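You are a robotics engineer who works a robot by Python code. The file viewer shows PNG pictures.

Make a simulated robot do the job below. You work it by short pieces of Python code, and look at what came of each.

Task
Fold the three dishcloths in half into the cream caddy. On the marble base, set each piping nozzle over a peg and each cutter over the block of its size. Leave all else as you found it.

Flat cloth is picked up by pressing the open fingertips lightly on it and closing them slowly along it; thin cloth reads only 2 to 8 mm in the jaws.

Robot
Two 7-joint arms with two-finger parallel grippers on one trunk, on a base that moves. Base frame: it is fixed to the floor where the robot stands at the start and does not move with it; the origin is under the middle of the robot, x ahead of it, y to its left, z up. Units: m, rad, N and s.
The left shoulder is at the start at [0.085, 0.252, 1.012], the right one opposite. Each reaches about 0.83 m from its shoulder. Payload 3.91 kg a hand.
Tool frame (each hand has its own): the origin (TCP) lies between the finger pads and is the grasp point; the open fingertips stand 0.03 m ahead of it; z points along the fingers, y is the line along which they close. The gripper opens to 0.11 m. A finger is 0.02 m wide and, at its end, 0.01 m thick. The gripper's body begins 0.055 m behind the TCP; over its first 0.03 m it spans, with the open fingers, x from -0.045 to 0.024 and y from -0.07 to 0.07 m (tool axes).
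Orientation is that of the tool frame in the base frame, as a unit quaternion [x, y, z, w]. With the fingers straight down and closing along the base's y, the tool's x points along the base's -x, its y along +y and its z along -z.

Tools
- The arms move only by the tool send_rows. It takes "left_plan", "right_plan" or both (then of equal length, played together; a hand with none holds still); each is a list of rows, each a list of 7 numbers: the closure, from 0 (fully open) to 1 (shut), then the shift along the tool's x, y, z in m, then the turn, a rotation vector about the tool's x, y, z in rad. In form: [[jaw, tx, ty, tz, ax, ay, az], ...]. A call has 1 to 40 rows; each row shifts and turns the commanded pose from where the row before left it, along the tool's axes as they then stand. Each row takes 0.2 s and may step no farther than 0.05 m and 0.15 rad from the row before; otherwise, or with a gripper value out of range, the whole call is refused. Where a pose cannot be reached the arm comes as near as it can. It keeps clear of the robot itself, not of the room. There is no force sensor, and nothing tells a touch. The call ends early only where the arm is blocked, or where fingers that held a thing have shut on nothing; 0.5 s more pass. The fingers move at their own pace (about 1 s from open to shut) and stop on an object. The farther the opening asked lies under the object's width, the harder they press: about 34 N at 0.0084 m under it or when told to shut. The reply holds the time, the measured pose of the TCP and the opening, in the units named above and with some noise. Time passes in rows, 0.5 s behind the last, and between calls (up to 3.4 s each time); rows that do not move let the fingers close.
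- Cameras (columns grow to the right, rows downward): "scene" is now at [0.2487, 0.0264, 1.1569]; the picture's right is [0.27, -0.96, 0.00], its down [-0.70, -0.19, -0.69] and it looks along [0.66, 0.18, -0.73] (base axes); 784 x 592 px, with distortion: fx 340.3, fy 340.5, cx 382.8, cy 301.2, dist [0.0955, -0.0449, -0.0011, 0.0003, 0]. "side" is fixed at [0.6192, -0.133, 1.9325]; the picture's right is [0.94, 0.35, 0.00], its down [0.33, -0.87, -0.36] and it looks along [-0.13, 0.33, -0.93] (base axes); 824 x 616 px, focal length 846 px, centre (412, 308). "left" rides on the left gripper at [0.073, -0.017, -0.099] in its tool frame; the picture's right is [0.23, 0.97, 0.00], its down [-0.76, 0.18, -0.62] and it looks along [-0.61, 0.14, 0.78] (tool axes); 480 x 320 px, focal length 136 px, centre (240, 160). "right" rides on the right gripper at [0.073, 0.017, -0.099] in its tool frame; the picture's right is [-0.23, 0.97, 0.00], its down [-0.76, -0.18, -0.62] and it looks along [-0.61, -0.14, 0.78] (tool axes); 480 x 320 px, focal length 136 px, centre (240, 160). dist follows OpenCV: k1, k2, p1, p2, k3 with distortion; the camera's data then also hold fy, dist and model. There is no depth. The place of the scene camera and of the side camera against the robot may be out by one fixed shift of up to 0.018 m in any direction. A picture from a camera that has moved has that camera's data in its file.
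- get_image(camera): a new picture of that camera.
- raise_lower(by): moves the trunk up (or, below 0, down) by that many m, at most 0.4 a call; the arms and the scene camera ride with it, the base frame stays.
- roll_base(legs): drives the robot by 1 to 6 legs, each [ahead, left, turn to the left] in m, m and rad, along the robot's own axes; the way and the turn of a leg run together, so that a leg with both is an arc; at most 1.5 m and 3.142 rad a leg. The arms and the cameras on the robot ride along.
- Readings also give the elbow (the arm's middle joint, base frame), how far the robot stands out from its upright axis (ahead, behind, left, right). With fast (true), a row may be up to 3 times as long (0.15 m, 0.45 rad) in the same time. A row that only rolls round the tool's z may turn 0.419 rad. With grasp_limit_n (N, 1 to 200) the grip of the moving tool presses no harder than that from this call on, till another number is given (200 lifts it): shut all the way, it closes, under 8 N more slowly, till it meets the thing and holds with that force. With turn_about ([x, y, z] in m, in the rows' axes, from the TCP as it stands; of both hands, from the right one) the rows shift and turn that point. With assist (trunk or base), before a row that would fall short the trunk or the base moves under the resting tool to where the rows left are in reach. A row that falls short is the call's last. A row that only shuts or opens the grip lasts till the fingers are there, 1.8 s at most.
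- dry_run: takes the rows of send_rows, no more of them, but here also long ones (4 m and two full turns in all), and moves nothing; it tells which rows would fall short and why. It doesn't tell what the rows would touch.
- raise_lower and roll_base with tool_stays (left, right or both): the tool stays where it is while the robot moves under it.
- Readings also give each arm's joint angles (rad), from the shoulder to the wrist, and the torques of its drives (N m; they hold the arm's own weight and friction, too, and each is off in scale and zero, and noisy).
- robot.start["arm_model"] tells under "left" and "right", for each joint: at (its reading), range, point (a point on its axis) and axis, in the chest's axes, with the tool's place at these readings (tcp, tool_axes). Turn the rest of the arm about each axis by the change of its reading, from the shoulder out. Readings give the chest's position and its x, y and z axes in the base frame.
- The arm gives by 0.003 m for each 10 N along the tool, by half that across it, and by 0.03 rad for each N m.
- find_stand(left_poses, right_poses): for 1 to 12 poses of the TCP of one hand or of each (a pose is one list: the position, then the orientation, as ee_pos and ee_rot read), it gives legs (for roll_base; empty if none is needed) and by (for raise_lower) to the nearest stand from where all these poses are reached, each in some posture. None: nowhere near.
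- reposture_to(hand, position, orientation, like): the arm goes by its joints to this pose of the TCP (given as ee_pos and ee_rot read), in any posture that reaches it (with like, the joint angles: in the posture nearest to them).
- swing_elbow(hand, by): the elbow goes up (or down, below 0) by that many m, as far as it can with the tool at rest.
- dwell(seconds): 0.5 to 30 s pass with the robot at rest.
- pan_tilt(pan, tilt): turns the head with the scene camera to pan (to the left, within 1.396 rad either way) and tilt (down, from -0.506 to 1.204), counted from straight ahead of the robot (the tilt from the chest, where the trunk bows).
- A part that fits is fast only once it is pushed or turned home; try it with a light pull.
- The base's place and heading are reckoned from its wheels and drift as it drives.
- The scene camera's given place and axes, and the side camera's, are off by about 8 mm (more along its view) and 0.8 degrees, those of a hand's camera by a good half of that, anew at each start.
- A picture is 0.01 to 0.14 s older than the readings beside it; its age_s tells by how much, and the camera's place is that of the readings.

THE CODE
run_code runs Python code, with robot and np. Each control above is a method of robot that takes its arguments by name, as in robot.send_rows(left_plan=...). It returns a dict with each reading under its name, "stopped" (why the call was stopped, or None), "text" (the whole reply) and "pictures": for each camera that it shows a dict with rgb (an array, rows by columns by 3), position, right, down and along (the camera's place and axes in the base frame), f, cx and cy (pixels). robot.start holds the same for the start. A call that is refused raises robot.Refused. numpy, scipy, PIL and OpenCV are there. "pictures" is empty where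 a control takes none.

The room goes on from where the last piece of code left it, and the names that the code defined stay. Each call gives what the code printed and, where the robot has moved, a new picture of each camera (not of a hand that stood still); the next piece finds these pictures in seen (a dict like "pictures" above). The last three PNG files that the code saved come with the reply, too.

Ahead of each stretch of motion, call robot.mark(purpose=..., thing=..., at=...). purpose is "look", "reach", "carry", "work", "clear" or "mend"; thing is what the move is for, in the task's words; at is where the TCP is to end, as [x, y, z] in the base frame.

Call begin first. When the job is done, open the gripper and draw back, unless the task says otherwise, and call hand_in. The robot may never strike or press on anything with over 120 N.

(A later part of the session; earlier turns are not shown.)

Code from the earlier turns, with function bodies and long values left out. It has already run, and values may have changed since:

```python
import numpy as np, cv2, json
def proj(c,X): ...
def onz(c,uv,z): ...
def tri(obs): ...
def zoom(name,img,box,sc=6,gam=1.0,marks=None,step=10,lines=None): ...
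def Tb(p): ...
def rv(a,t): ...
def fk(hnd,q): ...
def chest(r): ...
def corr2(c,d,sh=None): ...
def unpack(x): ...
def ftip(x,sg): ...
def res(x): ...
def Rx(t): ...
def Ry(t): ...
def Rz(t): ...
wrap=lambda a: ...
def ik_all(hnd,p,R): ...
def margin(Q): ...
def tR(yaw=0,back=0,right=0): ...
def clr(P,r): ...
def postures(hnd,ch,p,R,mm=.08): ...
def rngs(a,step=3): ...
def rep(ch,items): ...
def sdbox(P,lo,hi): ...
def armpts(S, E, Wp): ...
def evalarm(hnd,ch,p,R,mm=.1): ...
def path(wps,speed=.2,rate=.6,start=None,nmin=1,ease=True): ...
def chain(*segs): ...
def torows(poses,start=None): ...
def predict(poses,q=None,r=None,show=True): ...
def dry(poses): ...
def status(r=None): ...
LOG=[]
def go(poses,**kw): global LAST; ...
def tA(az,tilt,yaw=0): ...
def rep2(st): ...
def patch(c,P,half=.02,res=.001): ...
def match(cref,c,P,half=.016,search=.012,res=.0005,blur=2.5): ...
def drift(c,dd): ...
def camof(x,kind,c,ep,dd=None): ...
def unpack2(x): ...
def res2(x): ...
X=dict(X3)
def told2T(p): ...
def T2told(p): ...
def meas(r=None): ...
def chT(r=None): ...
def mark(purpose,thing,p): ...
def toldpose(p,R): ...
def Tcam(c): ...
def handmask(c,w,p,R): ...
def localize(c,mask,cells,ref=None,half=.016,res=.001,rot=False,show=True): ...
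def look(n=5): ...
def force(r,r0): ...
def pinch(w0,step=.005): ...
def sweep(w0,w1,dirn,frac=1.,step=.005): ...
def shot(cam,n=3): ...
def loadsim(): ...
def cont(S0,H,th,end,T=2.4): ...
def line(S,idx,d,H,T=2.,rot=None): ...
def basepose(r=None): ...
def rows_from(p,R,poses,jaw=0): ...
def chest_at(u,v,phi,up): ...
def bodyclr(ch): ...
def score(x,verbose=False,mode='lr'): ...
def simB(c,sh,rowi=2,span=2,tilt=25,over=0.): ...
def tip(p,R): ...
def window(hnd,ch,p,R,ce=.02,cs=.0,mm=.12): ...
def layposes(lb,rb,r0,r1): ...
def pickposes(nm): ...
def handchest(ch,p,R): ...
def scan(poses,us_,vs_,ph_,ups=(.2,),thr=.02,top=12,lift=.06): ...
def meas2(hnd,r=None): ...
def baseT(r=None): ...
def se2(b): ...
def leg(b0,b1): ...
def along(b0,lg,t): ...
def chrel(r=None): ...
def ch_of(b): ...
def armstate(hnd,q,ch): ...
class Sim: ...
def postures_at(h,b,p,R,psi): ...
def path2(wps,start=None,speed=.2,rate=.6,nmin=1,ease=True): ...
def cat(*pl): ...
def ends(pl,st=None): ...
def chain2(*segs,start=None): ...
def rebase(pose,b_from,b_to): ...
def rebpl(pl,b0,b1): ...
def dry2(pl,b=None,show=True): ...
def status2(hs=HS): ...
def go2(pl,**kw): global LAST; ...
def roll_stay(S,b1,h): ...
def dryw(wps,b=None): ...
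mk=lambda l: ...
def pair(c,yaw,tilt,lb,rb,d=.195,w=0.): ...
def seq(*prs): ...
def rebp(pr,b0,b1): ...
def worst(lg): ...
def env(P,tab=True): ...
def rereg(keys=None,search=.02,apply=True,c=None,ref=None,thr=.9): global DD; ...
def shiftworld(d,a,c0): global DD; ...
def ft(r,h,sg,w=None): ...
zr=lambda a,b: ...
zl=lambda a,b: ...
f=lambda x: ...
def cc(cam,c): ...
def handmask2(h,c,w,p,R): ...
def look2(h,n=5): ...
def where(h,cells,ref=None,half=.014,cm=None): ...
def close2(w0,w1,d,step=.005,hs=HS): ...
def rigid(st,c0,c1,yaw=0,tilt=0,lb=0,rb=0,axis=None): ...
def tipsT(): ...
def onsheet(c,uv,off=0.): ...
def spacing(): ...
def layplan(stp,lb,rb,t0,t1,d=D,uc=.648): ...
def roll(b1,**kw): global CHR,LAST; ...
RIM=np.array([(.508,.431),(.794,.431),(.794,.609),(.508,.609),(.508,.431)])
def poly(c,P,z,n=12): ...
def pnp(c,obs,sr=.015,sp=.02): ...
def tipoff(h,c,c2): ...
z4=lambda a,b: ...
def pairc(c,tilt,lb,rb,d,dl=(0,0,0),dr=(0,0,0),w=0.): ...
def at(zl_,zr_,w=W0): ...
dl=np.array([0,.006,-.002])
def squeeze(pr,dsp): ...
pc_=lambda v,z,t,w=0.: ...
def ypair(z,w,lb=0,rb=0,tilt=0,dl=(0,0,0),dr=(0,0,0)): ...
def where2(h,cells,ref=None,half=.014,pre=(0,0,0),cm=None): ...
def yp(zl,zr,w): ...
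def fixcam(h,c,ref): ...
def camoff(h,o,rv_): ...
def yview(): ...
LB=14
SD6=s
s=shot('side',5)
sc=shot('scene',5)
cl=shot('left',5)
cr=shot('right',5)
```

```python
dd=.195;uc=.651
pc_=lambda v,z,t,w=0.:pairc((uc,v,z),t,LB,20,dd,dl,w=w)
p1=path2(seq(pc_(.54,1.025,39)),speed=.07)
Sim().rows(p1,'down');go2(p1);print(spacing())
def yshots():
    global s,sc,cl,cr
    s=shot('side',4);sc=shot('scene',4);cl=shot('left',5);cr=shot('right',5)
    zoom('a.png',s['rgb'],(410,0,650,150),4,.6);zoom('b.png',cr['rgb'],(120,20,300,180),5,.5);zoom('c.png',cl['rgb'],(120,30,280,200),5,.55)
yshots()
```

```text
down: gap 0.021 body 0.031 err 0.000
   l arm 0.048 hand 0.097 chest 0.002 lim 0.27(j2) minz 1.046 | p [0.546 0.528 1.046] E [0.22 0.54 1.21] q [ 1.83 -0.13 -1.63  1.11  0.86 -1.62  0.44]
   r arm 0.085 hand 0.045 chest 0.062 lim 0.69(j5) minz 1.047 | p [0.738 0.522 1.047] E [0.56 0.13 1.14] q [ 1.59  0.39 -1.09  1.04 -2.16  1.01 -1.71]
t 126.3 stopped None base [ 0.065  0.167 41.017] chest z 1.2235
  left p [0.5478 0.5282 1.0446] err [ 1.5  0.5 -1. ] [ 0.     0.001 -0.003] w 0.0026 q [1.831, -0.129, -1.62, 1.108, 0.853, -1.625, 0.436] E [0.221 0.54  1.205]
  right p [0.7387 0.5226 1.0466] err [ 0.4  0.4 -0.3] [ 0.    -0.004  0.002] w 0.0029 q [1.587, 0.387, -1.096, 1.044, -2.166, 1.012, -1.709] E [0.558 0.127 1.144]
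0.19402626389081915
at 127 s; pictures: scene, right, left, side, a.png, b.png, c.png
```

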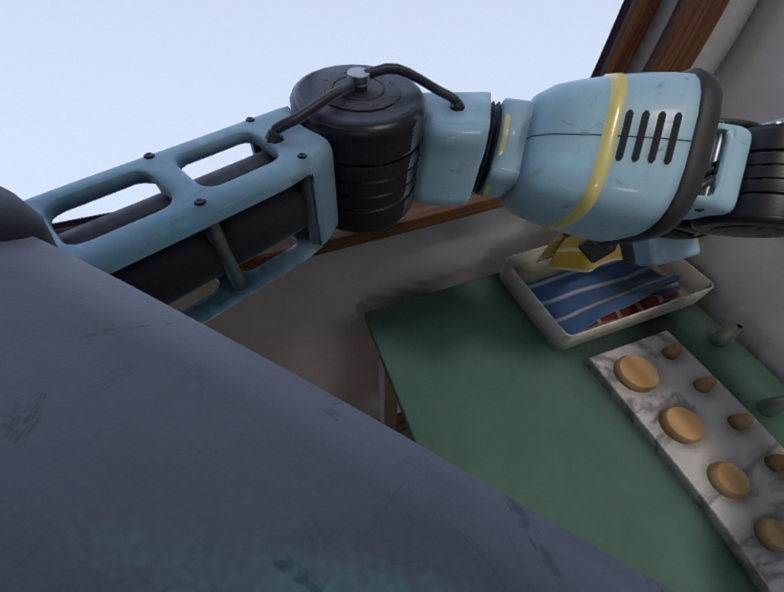

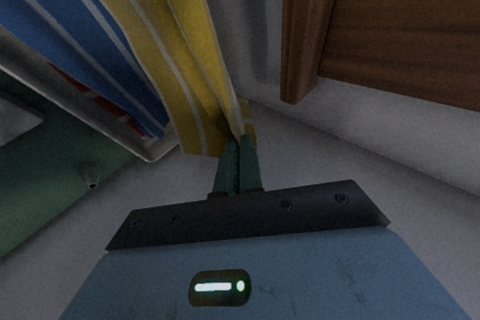

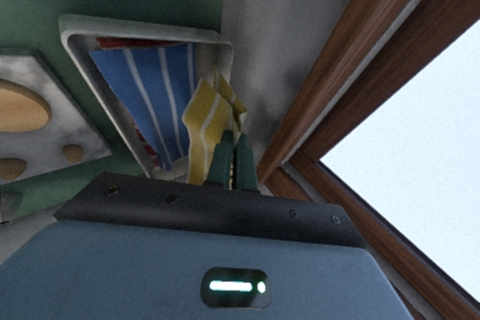

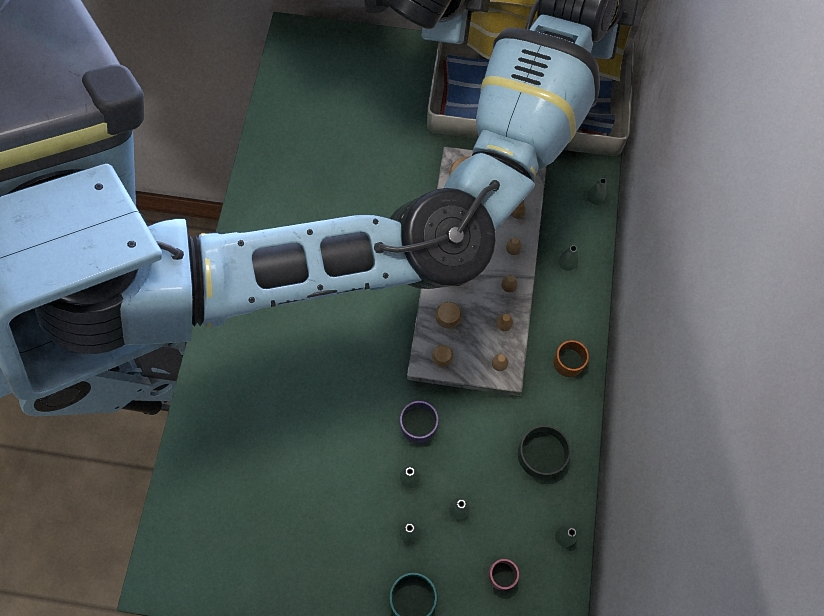

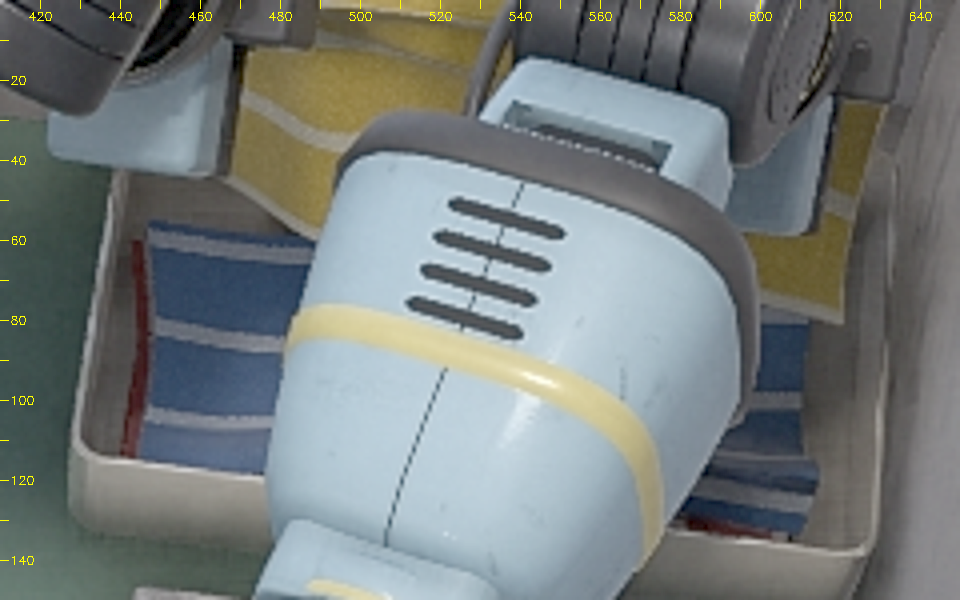

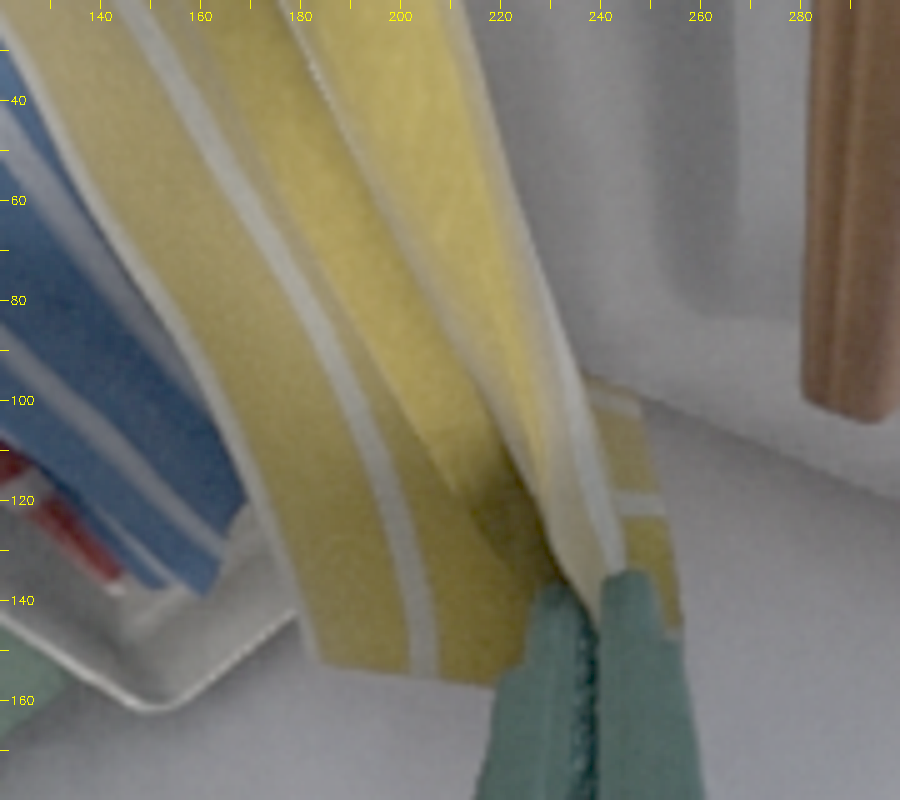

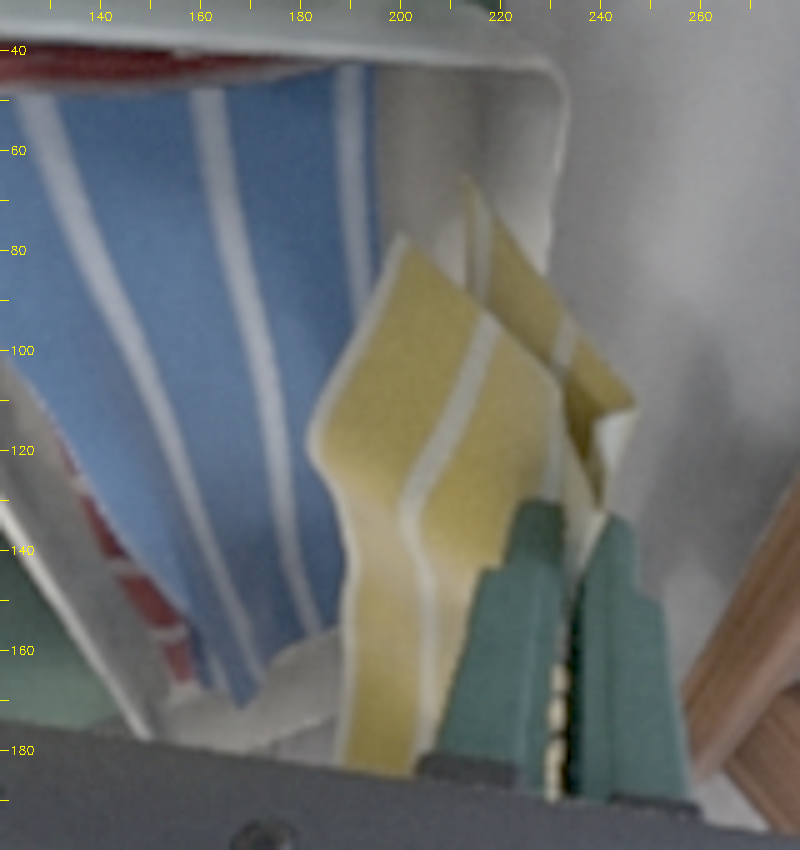

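```python
for r in LOG[-4:]: print(r['time_s'],list(r['pictures']))
r=LOG[-3]
if r['pictures']:
    zoom('b.png',r['pictures']['right']['rgb'],(120,20,300,180),5,.5);zoom('c.png',r['pictures']['left']['rgb'],(120,30,280,200),5,.55)
for nm,ob in (('near half far corner',[(s,(620.5,81)),(cr,(183,152.5))]),):
    P,e=tri(ob);print(nm,Tb(P).round(4),e)
print(tipsT())
for t in (50,56,62):
    p1=path2(seq(pc_(.53,.97,42),pc_(.56,.955,t-6),pc_(.598,.95,t)),speed=.08)
    p2=path2(seq(pc_(.575,.935,t-4),pc_(.53,.905,40),pc_(.487,.88,26)),start=ends(p1),speed=.07,rate=.4)
    print(t);Sim().rows(p1,'down').rows(p2,'lay');dry2(cat(p1,p2))
```

```text
114.6 []
117.1 []
121.5 []
126.3 []
near half far corner [0.7668 0.4871 0.9575] [array([ 0.3, -0.2]), array([-0.4, -0.1])]
{'left': array([0.55505228, 0.54649857, 1.02197524]), 'right': array([0.74896297, 0.54039791, 1.02473511])}
50
down: gap 0.025 body 0.031 err 0.000
   l arm 0.058 hand 0.027 chest -0.003 lim 0.23(j2) minz 0.967 | p [0.546 0.582 0.967] E [0.22 0.54 1.16] q [ 1.72 -0.13 -1.81  0.99  0.68 -1.5   0.47]
   r arm 0.085 hand 0.029 chest 0.043 lim 0.61(j2) minz 0.968 | p [0.738 0.576 0.968] E [0.52 0.17 1.11] q [ 1.48  0.21 -1.06  0.72 -2.14  0.62 -1.84]
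lay: gap 0.025 body 0.031 err 0.000
   l arm 0.060 hand 0.032 chest -0.005 lim 0.21(j2) minz 0.904 | p [0.546 0.48  0.904] E [0.22 0.51 1.13] q [ 1.59 -0.19 -1.65  0.98  0.84 -1.41  0.52]
   r arm 0.085 hand 0.034 chest 0.045 lim 0.63(j2) minz 0.905 | p [0.738 0.475 0.905] E [0.55 0.12 1.1 ] q [ 1.44  0.39 -1.2   0.97 -2.23  0.99 -1.76]
19 rows: every row is in reach
56
down: gap 0.025 body 0.031 err 0.000
   l arm 0.058 hand 0.037 chest -0.004 lim 0.22(j2) minz 0.964 | p [0.546 0.58  0.964] E [0.22 0.53 1.16] q [ 1.71 -0.17 -1.87  0.97  0.62 -1.52  0.5 ]
   r arm 0.085 hand 0.039 chest 0.047 lim 0.64(j2) minz 0.966 | p [0.738 0.575 0.966] E [0.52 0.16 1.09] q [ 1.43  0.24 -1.04  0.78 -2.13  0.52 -1.83]
lay: gap 0.025 body 0.031 err 0.000
   l arm 0.070 hand 0.041 chest -0.005 lim 0.20(j2) minz 0.904 | p [0.546 0.48  0.904] E [0.22 0.51 1.13] q [ 1.59 -0.19 -1.65  0.98  0.84 -1.41  0.52]
   r arm 0.085 hand 0.043 chest 0.049 lim 0.63(j5) minz 0.905 | p [0.738 0.475 0.905] E [0.55 0.12 1.1 ] q [ 1.44  0.39 -1.2   0.97 -2.23  0.99 -1.76]
19 rows: every row is in reach
62
down: gap 0.025 body 0.031 err 0.000
   l arm 0.058 hand 0.047 chest -0.008 lim 0.18(j2) minz 0.962 | p [0.546 0.578 0.962] E [0.23 0.51 1.15] q [ 1.7  -0.21 -1.94  0.93  0.57 -1.55  0.52]
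   r arm 0.085 hand 0.045 chest 0.049 lim 0.65(j5) minz 0.963 | p [0.738 0.573 0.963] E [0.52 0.15 1.08] q [ 1.38  0.27 -1.03  0.8  -2.08  0.4  -1.85]
lay: gap 0.025 body 0.031 err 0.000
   l arm 0.070 hand 0.052 chest -0.009 lim 0.17(j2) minz 0.904 | p [0.546 0.48  0.904] E [0.22 0.51 1.13] q [ 1.59 -0.19 -1.65  0.98  0.84 -1.41  0.52]
   r arm 0.085 hand 0.045 chest 0.052 lim 0.64(j5) minz 0.905 | p [0.738 0.475 0.905] E [0.55 0.12 1.1 ] q [ 1.44  0.39 -1.2   0.97 -2.22  0.98 -1.75]
19 rows: every row is in reach
at 127 s; pictures: scene, side
```

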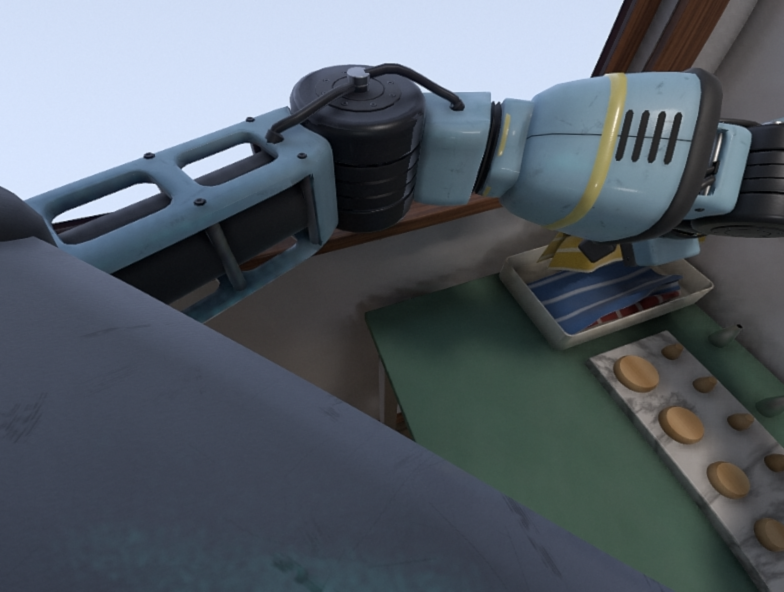

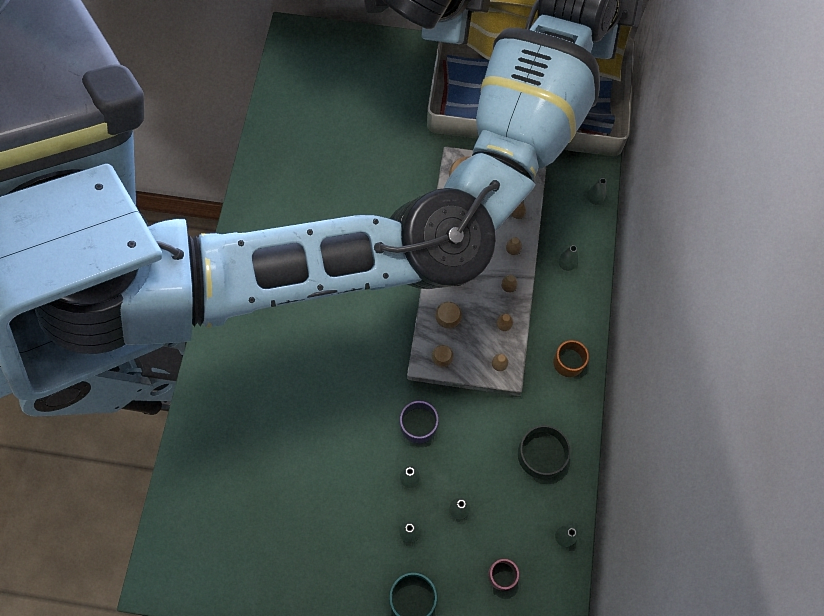

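```python
dd=.1935;uc=.652
def pc2(v,z,tl,tr,w=0.,dzr=0.):
    return {'left':pairc((uc,v,z),tl,LB,20,dd,dl,w=w)['left'],'right':pairc((uc,v,z+dzr),tr,LB,20,dd,dl,w=w)['right']}
p0=path2(seq(pc2(.533,.975,34,32),pc2(.545,.960,35,35)),speed=.08)
p1=path2(seq(pc2(.575,.957,42,47,dzr=-.003),pc2(.597,.955,48,60,dzr=-.006)),start=ends(p0),speed=.06,rate=.45)
Sim().rows(p0,'enter').rows(p1,'wall');dry2(cat(p0,p1))
mark('carry','yellow dishcloth',p1['right'][-1][0]);go2(p0);print(spacing());yshots()
```

```text
enter: gap 0.023 body 0.031 err 0.000
   l arm 0.055 hand 0.055 chest 0.002 lim 0.27(j2) minz 0.982 | p [0.548 0.534 0.982] E [0.22 0.54 1.17] q [ 1.73 -0.12 -1.65  1.05  0.83 -1.51  0.45]
   r arm 0.084 hand 0.045 chest 0.054 lim 0.68(j5) minz 0.983 | p [0.738 0.529 0.983] E [0.54 0.15 1.13] q [ 1.54  0.31 -1.14  0.9  -2.18  0.95 -1.76]
wall: gap 0.022 body 0.031 err 0.000
   l arm 0.054 hand 0.024 chest 0.003 lim 0.28(j2) minz 0.973 | p [0.548 0.581 0.973] E [0.22 0.54 1.17] q [ 1.72 -0.13 -1.78  0.99  0.69 -1.49  0.45]
   r arm 0.084 hand 0.045 chest 0.049 lim 0.66(j2) minz 0.963 | p [0.738 0.573 0.963] E [0.52 0.15 1.08] q [ 1.39  0.26 -1.02  0.8  -2.11  0.45 -1.84]
12 rows: every row is in reach
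t 128.6 stopped None base [ 0.065  0.167 41.017] chest z 1.2236
  left p [0.5488 0.5351 0.9812] err [ 0.8  0.8 -0.6] [-0.003  0.001  0.003] w 0.0026 q [1.717, -0.122, -1.628, 1.045, 0.819, -1.52, 0.443] E [0.217 0.54  1.168]
  right p [0.7391 0.5289 0.9827] err [ 0.7  0.1 -0.4] [-0.006 -0.003  0.002] w 0.0029 q [1.543, 0.311, -1.145, 0.895, -2.182, 0.951, -1.761] E [0.543 0.148 1.127]
0.19365081022362265
at 129 s; pictures: scene, right, left, side, a.png, b.png, c.png
```

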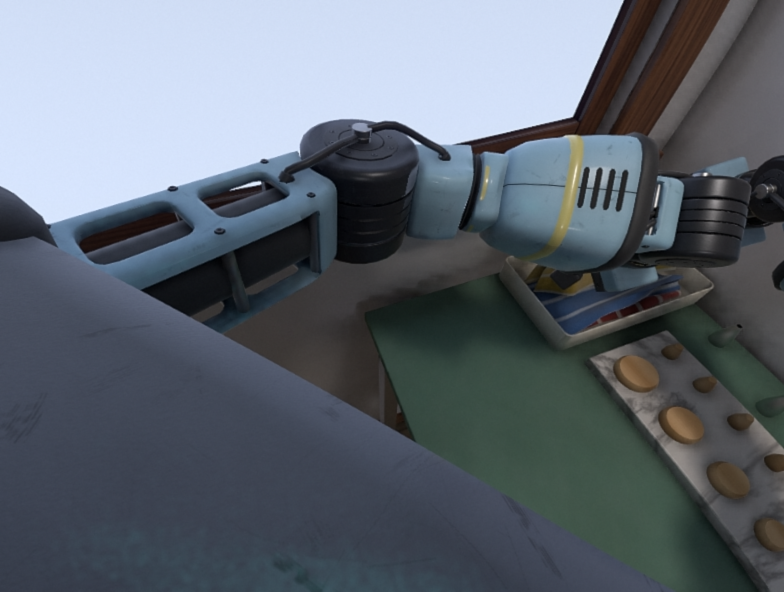

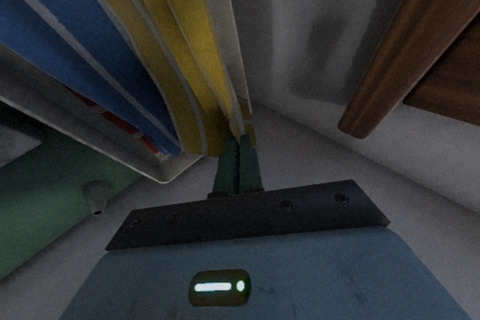

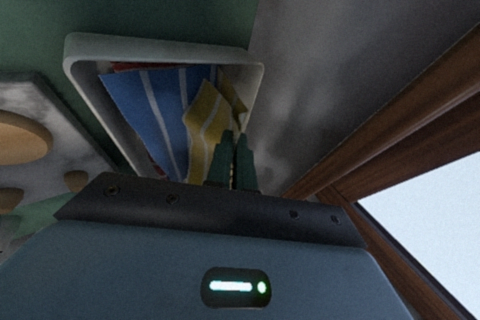

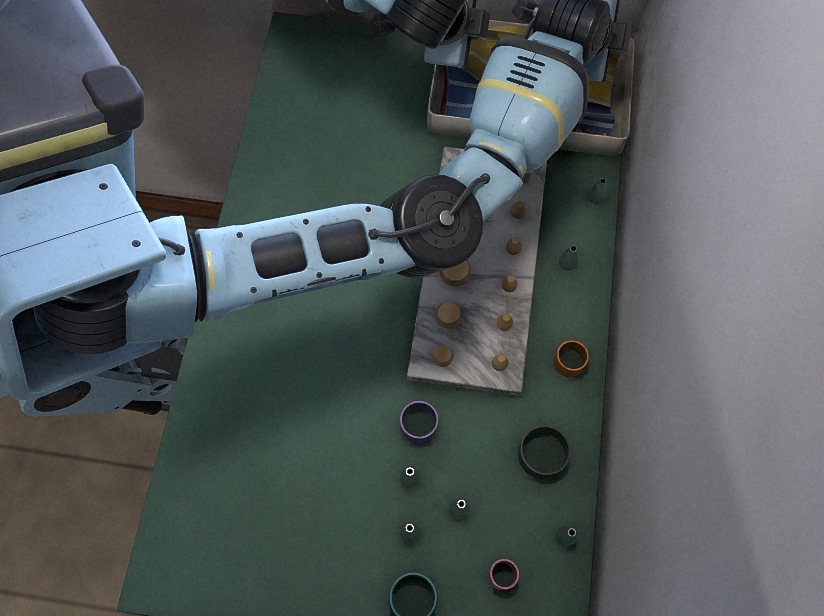

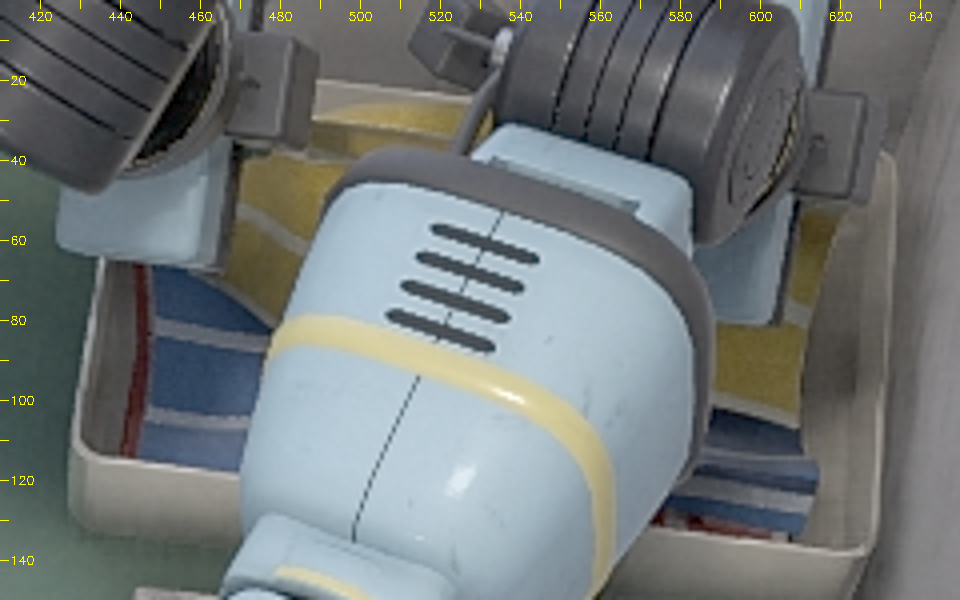

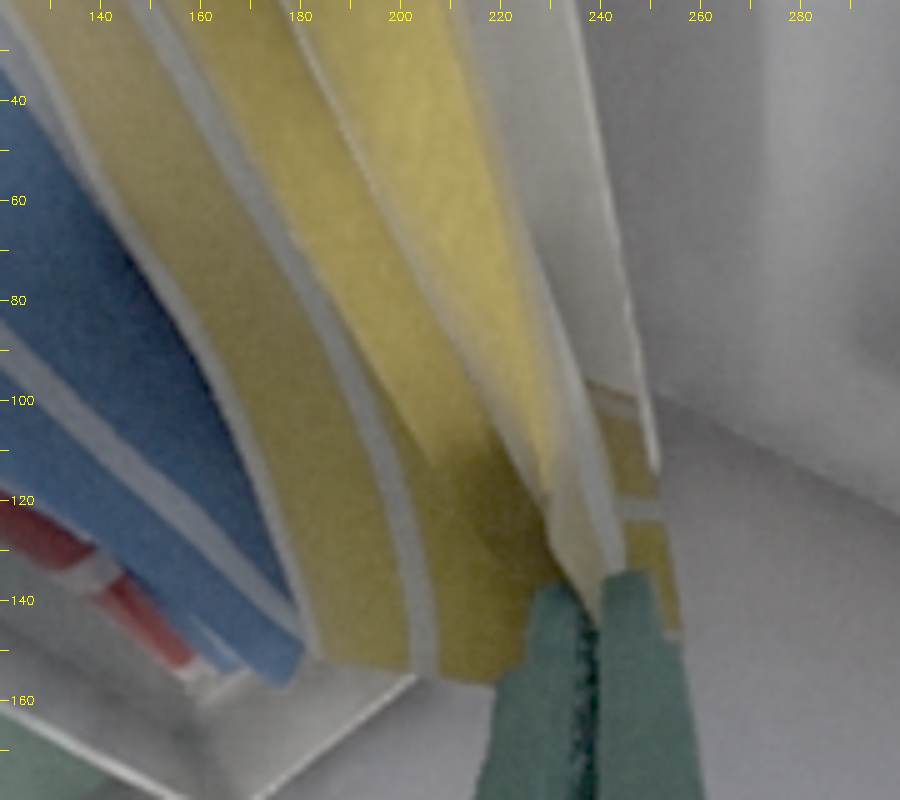

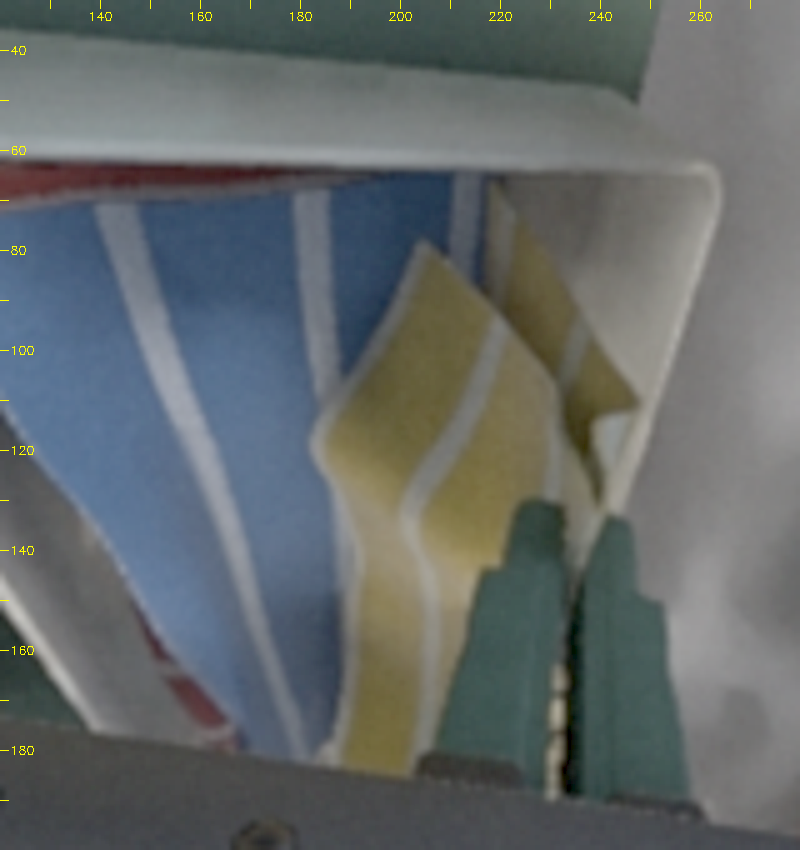

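```python
p1=path2(seq(pc2(.575,.963,41,46,dzr=-.010),pc2(.597,.961,47,60,dzr=-.011)),speed=.06,rate=.45)
Sim().rows(p1,'wall');go2(p1);print(spacing());yshots()
```

```text
wall: gap 0.023 body 0.031 err 0.000
   l arm 0.051 hand 0.024 chest 0.004 lim 0.28(j2) minz 0.979 | p [0.548 0.582 0.979] E [0.22 0.54 1.17] q [ 1.73 -0.11 -1.74  1.    0.69 -1.5   0.44]
   r arm 0.084 hand 0.044 chest 0.049 lim 0.66(j2) minz 0.964 | p [0.738 0.573 0.964] E [0.52 0.15 1.08] q [ 1.39  0.26 -1.03  0.8  -2.11  0.45 -1.84]
t 130.7 stopped None base [ 0.065  0.167 41.017] chest z 1.223
  left p [0.549  0.5822 0.9783] err [ 1.   0.5 -0.6] [-0.006  0.003  0.002] w 0.0026 q [1.738, -0.117, -1.758, 0.998, 0.716, -1.496, 0.44] E [0.217 0.543 1.17 ]
  right p [0.7388 0.5726 0.9634] err [ 0.3 -0.  -0.7] [-0.002  0.001 -0.   ] w 0.0029 q [1.398, 0.265, -1.031, 0.808, -2.11, 0.449, -1.831] E [0.524 0.15  1.083]
0.19317555462710262
at 131 s; pictures: scene, right, left, side, a.png, b.png, c.png
```

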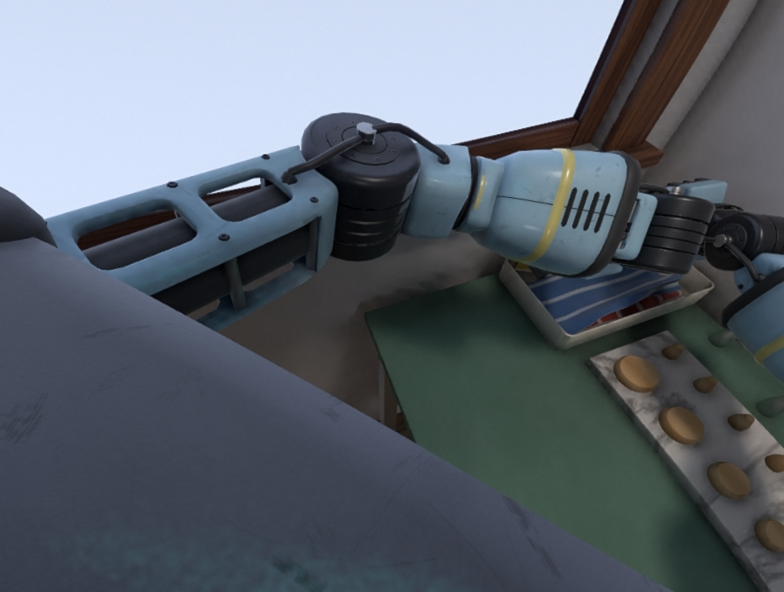

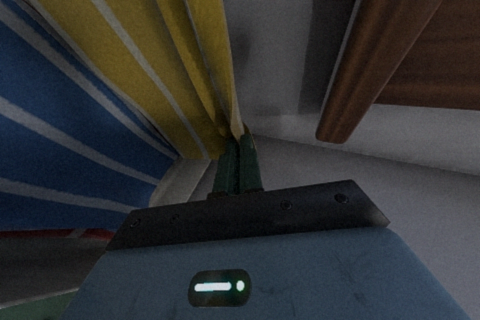

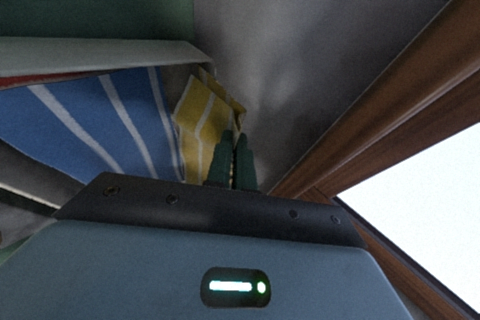

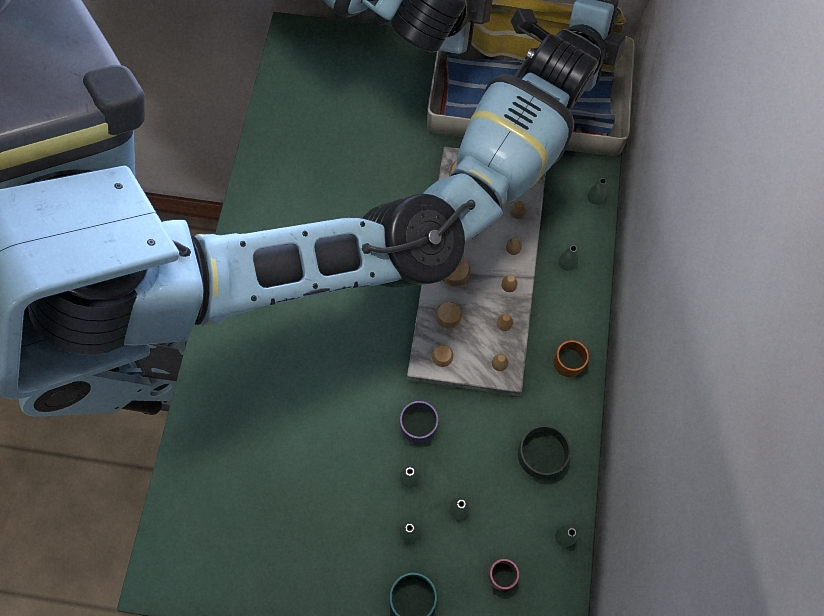

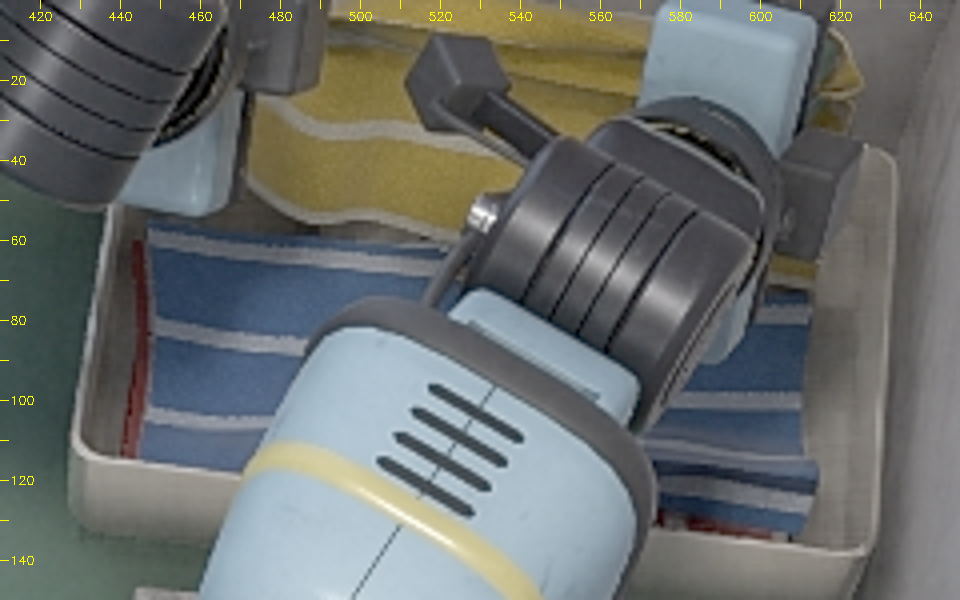

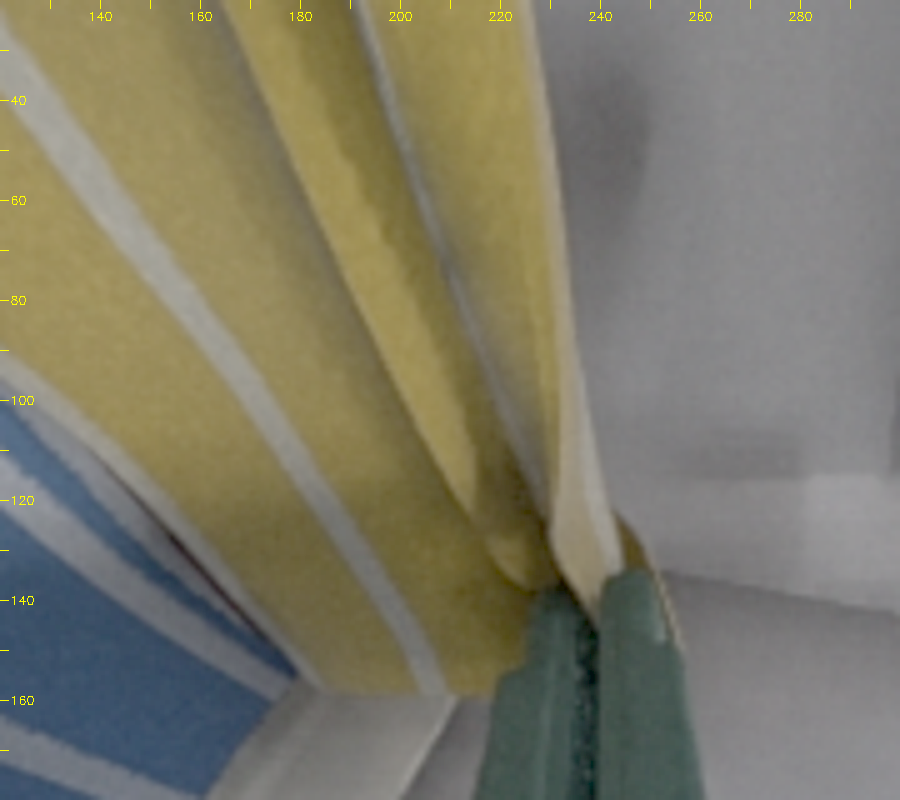

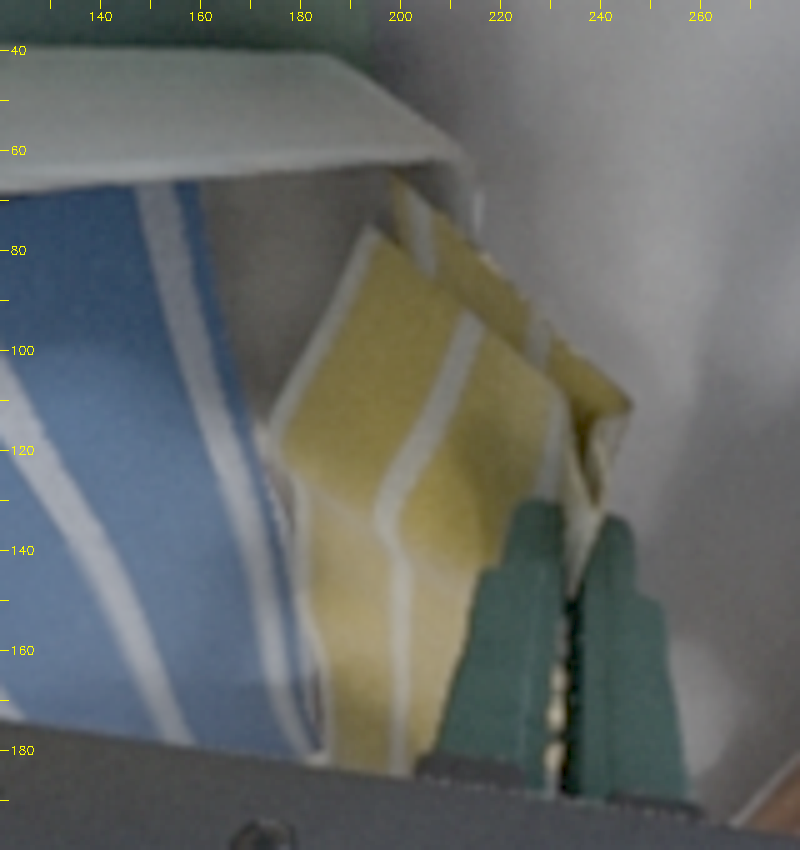

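```python
for nm,ob in (('near half far corner',[(s,(613.5,71)),(cr,(184,158))]),('bulge',[(s,(488,55.5)),(cl,(174,120))])):
    P,e=tri(ob);print(nm,Tb(P).round(4),e)
print(tipsT())
p2=path2(seq(pc2(.595,.946,45,57,dzr=-.012),pc2(.572,.932,41,48,dzr=-.007),pc2(.545,.914,36,40,dzr=-.002)),speed=.06,rate=.4)
p3=path2(seq(pc2(.515,.894,32,33),pc2(.486,.877,28,28,dzr=.003)),start=ends(p2),speed=.06,rate=.4)
Sim().rows(p2,'lay').rows(p3,'lay');dry2(cat(p2,p3))
```

```text
near half far corner [0.7704 0.5666 0.8727] [array([-0.5,  0.8]), array([ 0.9, -0.2])]
bulge [0.5839 0.5782 0.8655] [array([ 1.5, -2.9]), array([-3.9, -1.4])]
{'left': array([0.55614979, 0.60337584, 0.9583018 ]), 'right': array([0.74900635, 0.59694963, 0.94925494])}
lay: gap 0.022 body 0.031 err 0.000
   l arm 0.054 hand 0.022 chest 0.000 lim 0.25(j2) minz 0.936 | p [0.548 0.534 0.936] E [0.22 0.53 1.15] q [ 1.66 -0.15 -1.7   0.99  0.78 -1.45  0.48]
   r arm 0.084 hand 0.043 chest 0.047 lim 0.64(j2) minz 0.934 | p [0.738 0.527 0.934] E [0.54 0.14 1.1 ] q [ 1.44  0.32 -1.14  0.88 -2.2   0.77 -1.76]
lay: gap 0.022 body 0.031 err 0.000
   l arm 0.068 hand 0.062 chest -0.007 lim 0.19(j2) minz 0.901 | p [0.548 0.478 0.901] E [0.22 0.51 1.13] q [ 1.58 -0.21 -1.67  0.96  0.81 -1.41  0.52]
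   r arm 0.084 hand 0.045 chest 0.056 lim 0.64(j5) minz 0.905 | p [0.738 0.473 0.905] E [0.55 0.11 1.09] q [ 1.43  0.41 -1.2   1.   -2.22  0.95 -1.74]
14 rows: every row is in reach
at 131 s; pictures: scene, side
```

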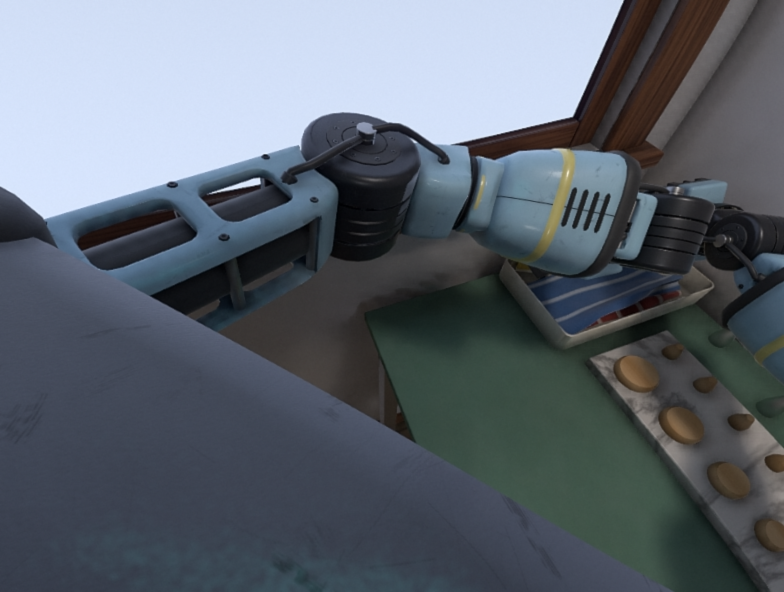

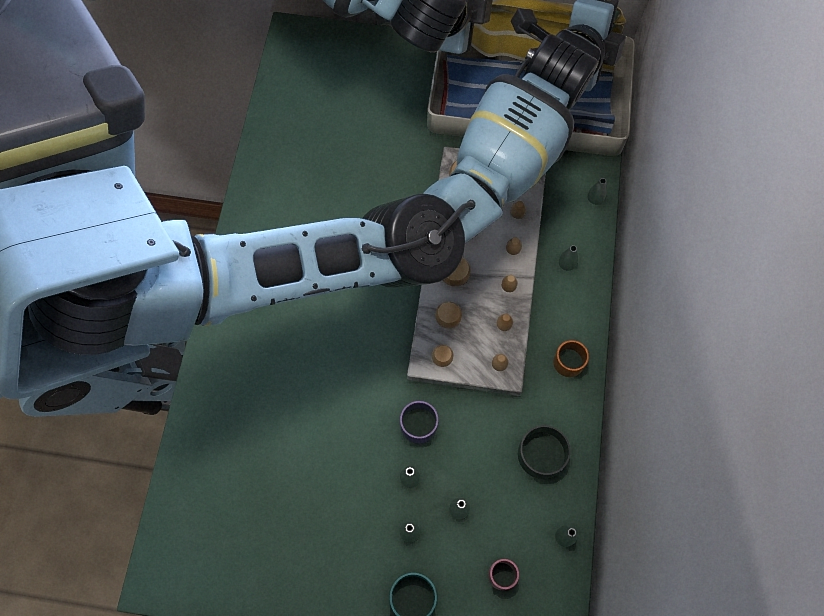

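```python
p2=path2(seq(pc2(.595,.946,45,58,dzr=-.014),pc2(.572,.935,42,51,dzr=-.008),pc2(.540,.916,37,43,dzr=-.001)),speed=.06,rate=.4)
mark('work','yellow dishcloth',pc2(.486,.877,28,28,dzr=.003)['right'][0]);go2(p2);print(spacing());yshots()
```

```text
t 133.2 stopped None base [ 0.065  0.167 41.017] chest z 1.223
  left p [0.5488 0.5286 0.937 ] err [ 0.9  0.1 -0.2] [-0.001  0.001 -0.004] w 0.0026 q [1.653, -0.161, -1.691, 0.993, 0.754, -1.47, 0.478] E [0.219 0.527 1.145]
  right p [0.7394 0.5215 0.9355] err [ 0.9  0.7 -0.1] [0.001 0.003 0.002] w 0.0029 q [1.419, 0.368, -1.124, 0.949, -2.197, 0.735, -1.733] E [0.542 0.122 1.09 ]
0.1934699967105631
at 134 s; pictures: scene, right, left, side, a.png, b.png, c.png
```

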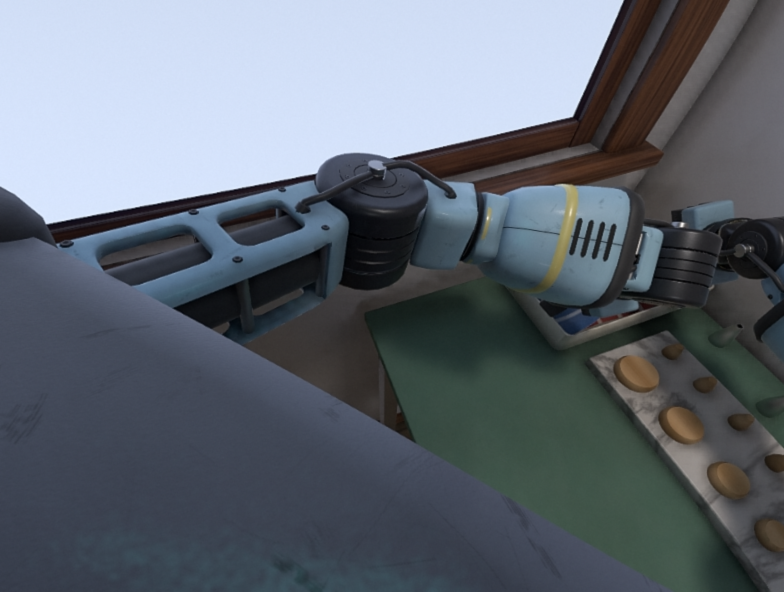

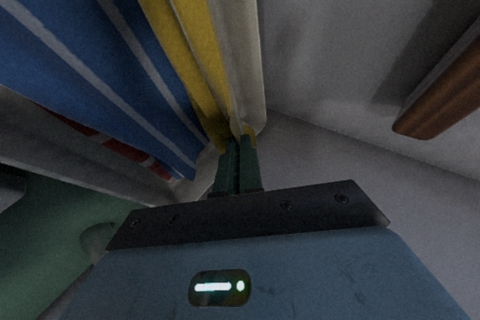

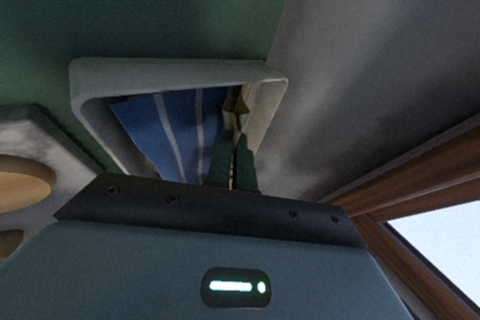

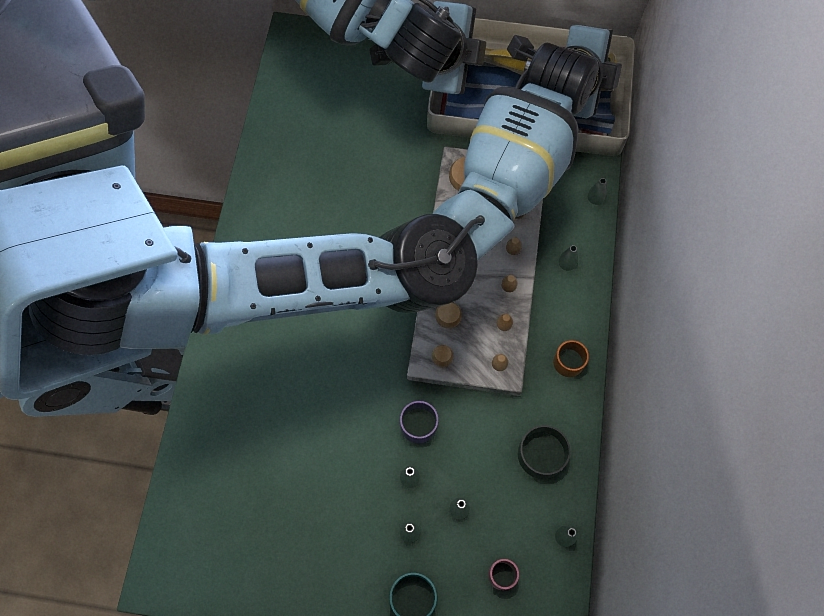

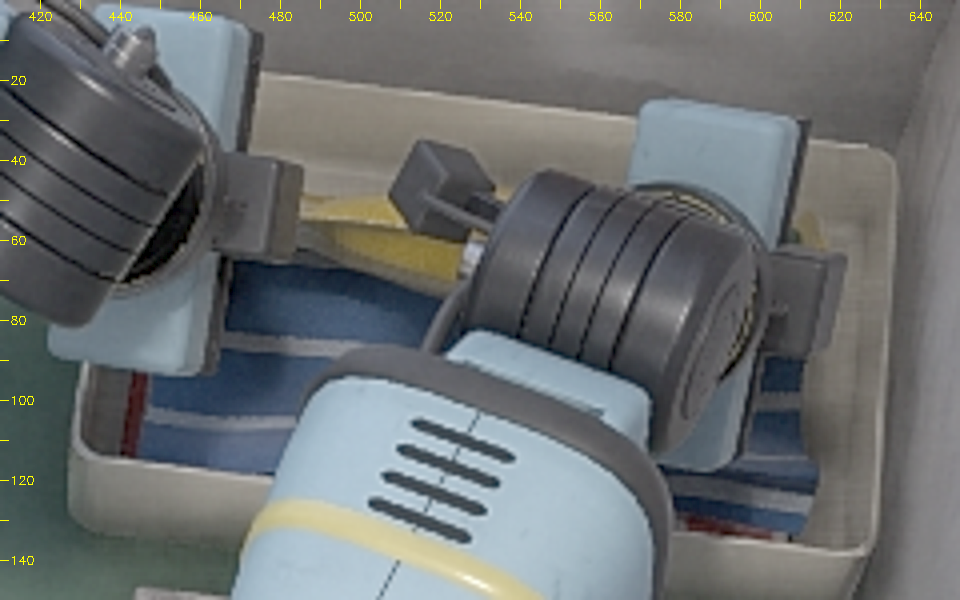

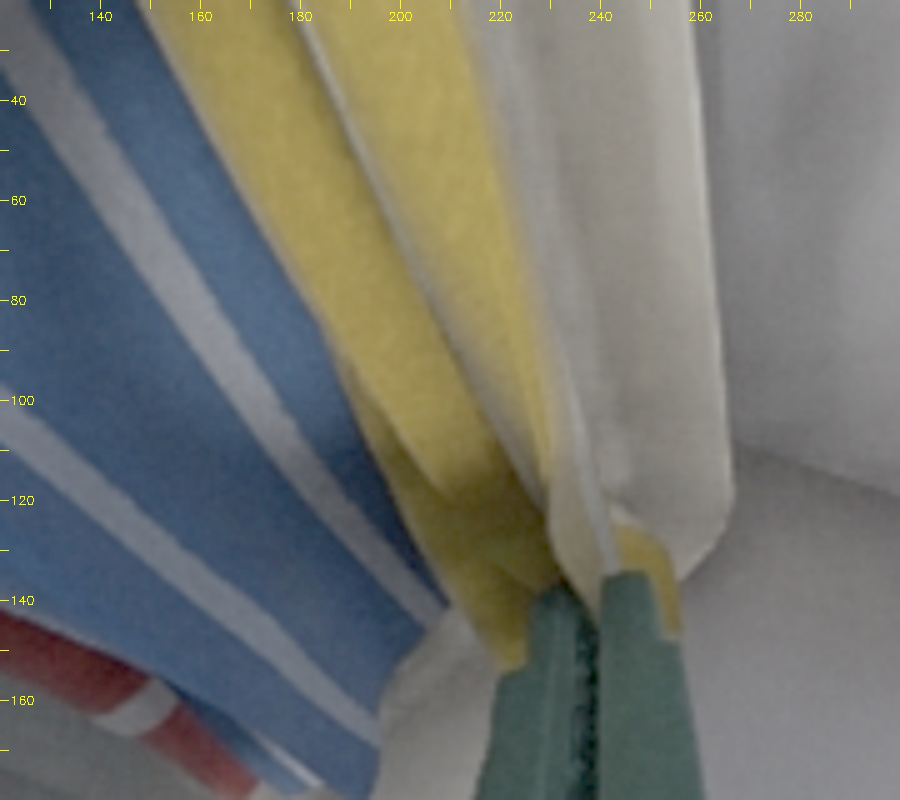

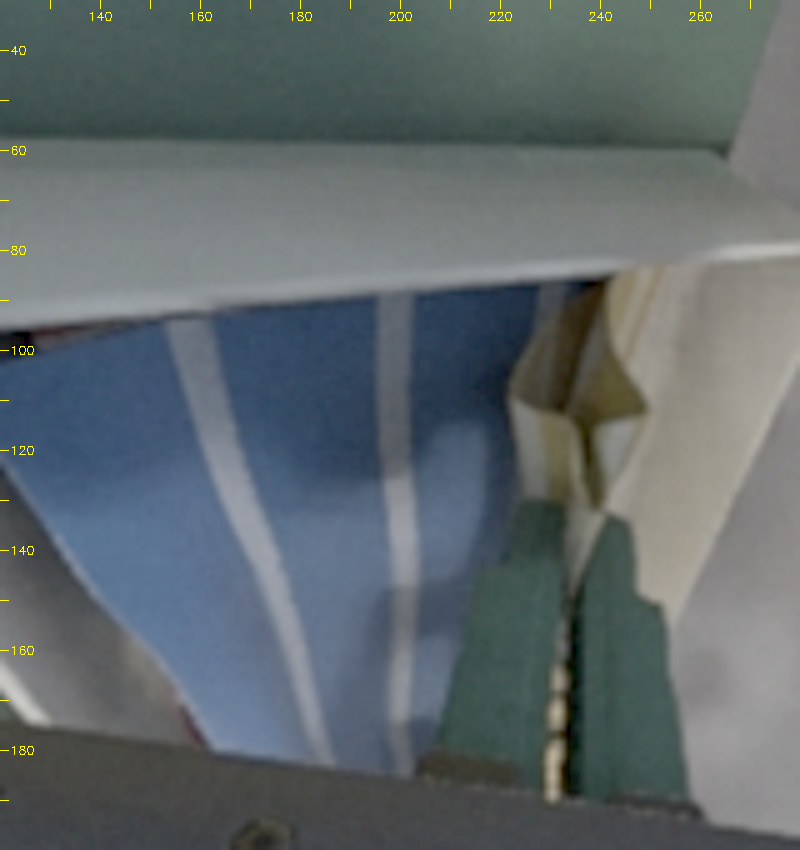

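```python
p3=path2(seq(pc2(.512,.896,32,35,dzr=.001),pc2(.486,.878,28,28,dzr=.003)),speed=.06,rate=.4)
go2(p3);print(spacing(),tipsT());yshots()
zoom('b.png',cr['rgb'],(120,0,400,200),4,.45);zoom('c.png',cl['rgb'],(170,60,370,200),5,.45)
```

```text
t 135.6 stopped None base [ 0.065  0.167 41.017] chest z 1.2237
  left p [0.5489 0.4785 0.9011] err [ 0.9  0.1 -0.6] [-0.003 -0.     0.002] w 0.0026 q [1.58, -0.211, -1.662, 0.955, 0.813, -1.412, 0.522] E [0.223 0.507 1.126]
  right p [0.7396 0.4729 0.9055] err [ 1.1  0.2 -0.4] [-0.003 -0.002  0.002] w 0.0029 q [1.435, 0.415, -1.21, 0.997, -2.217, 0.949, -1.742] E [0.548 0.109 1.096]
0.19390250191207453 {'left': array([0.55614236, 0.4920569 , 0.87535741]), 'right': array([0.74988304, 0.48611265, 0.88059122])}
at 136 s; pictures: scene, right, left, side, a.png, b.png, c.png
```

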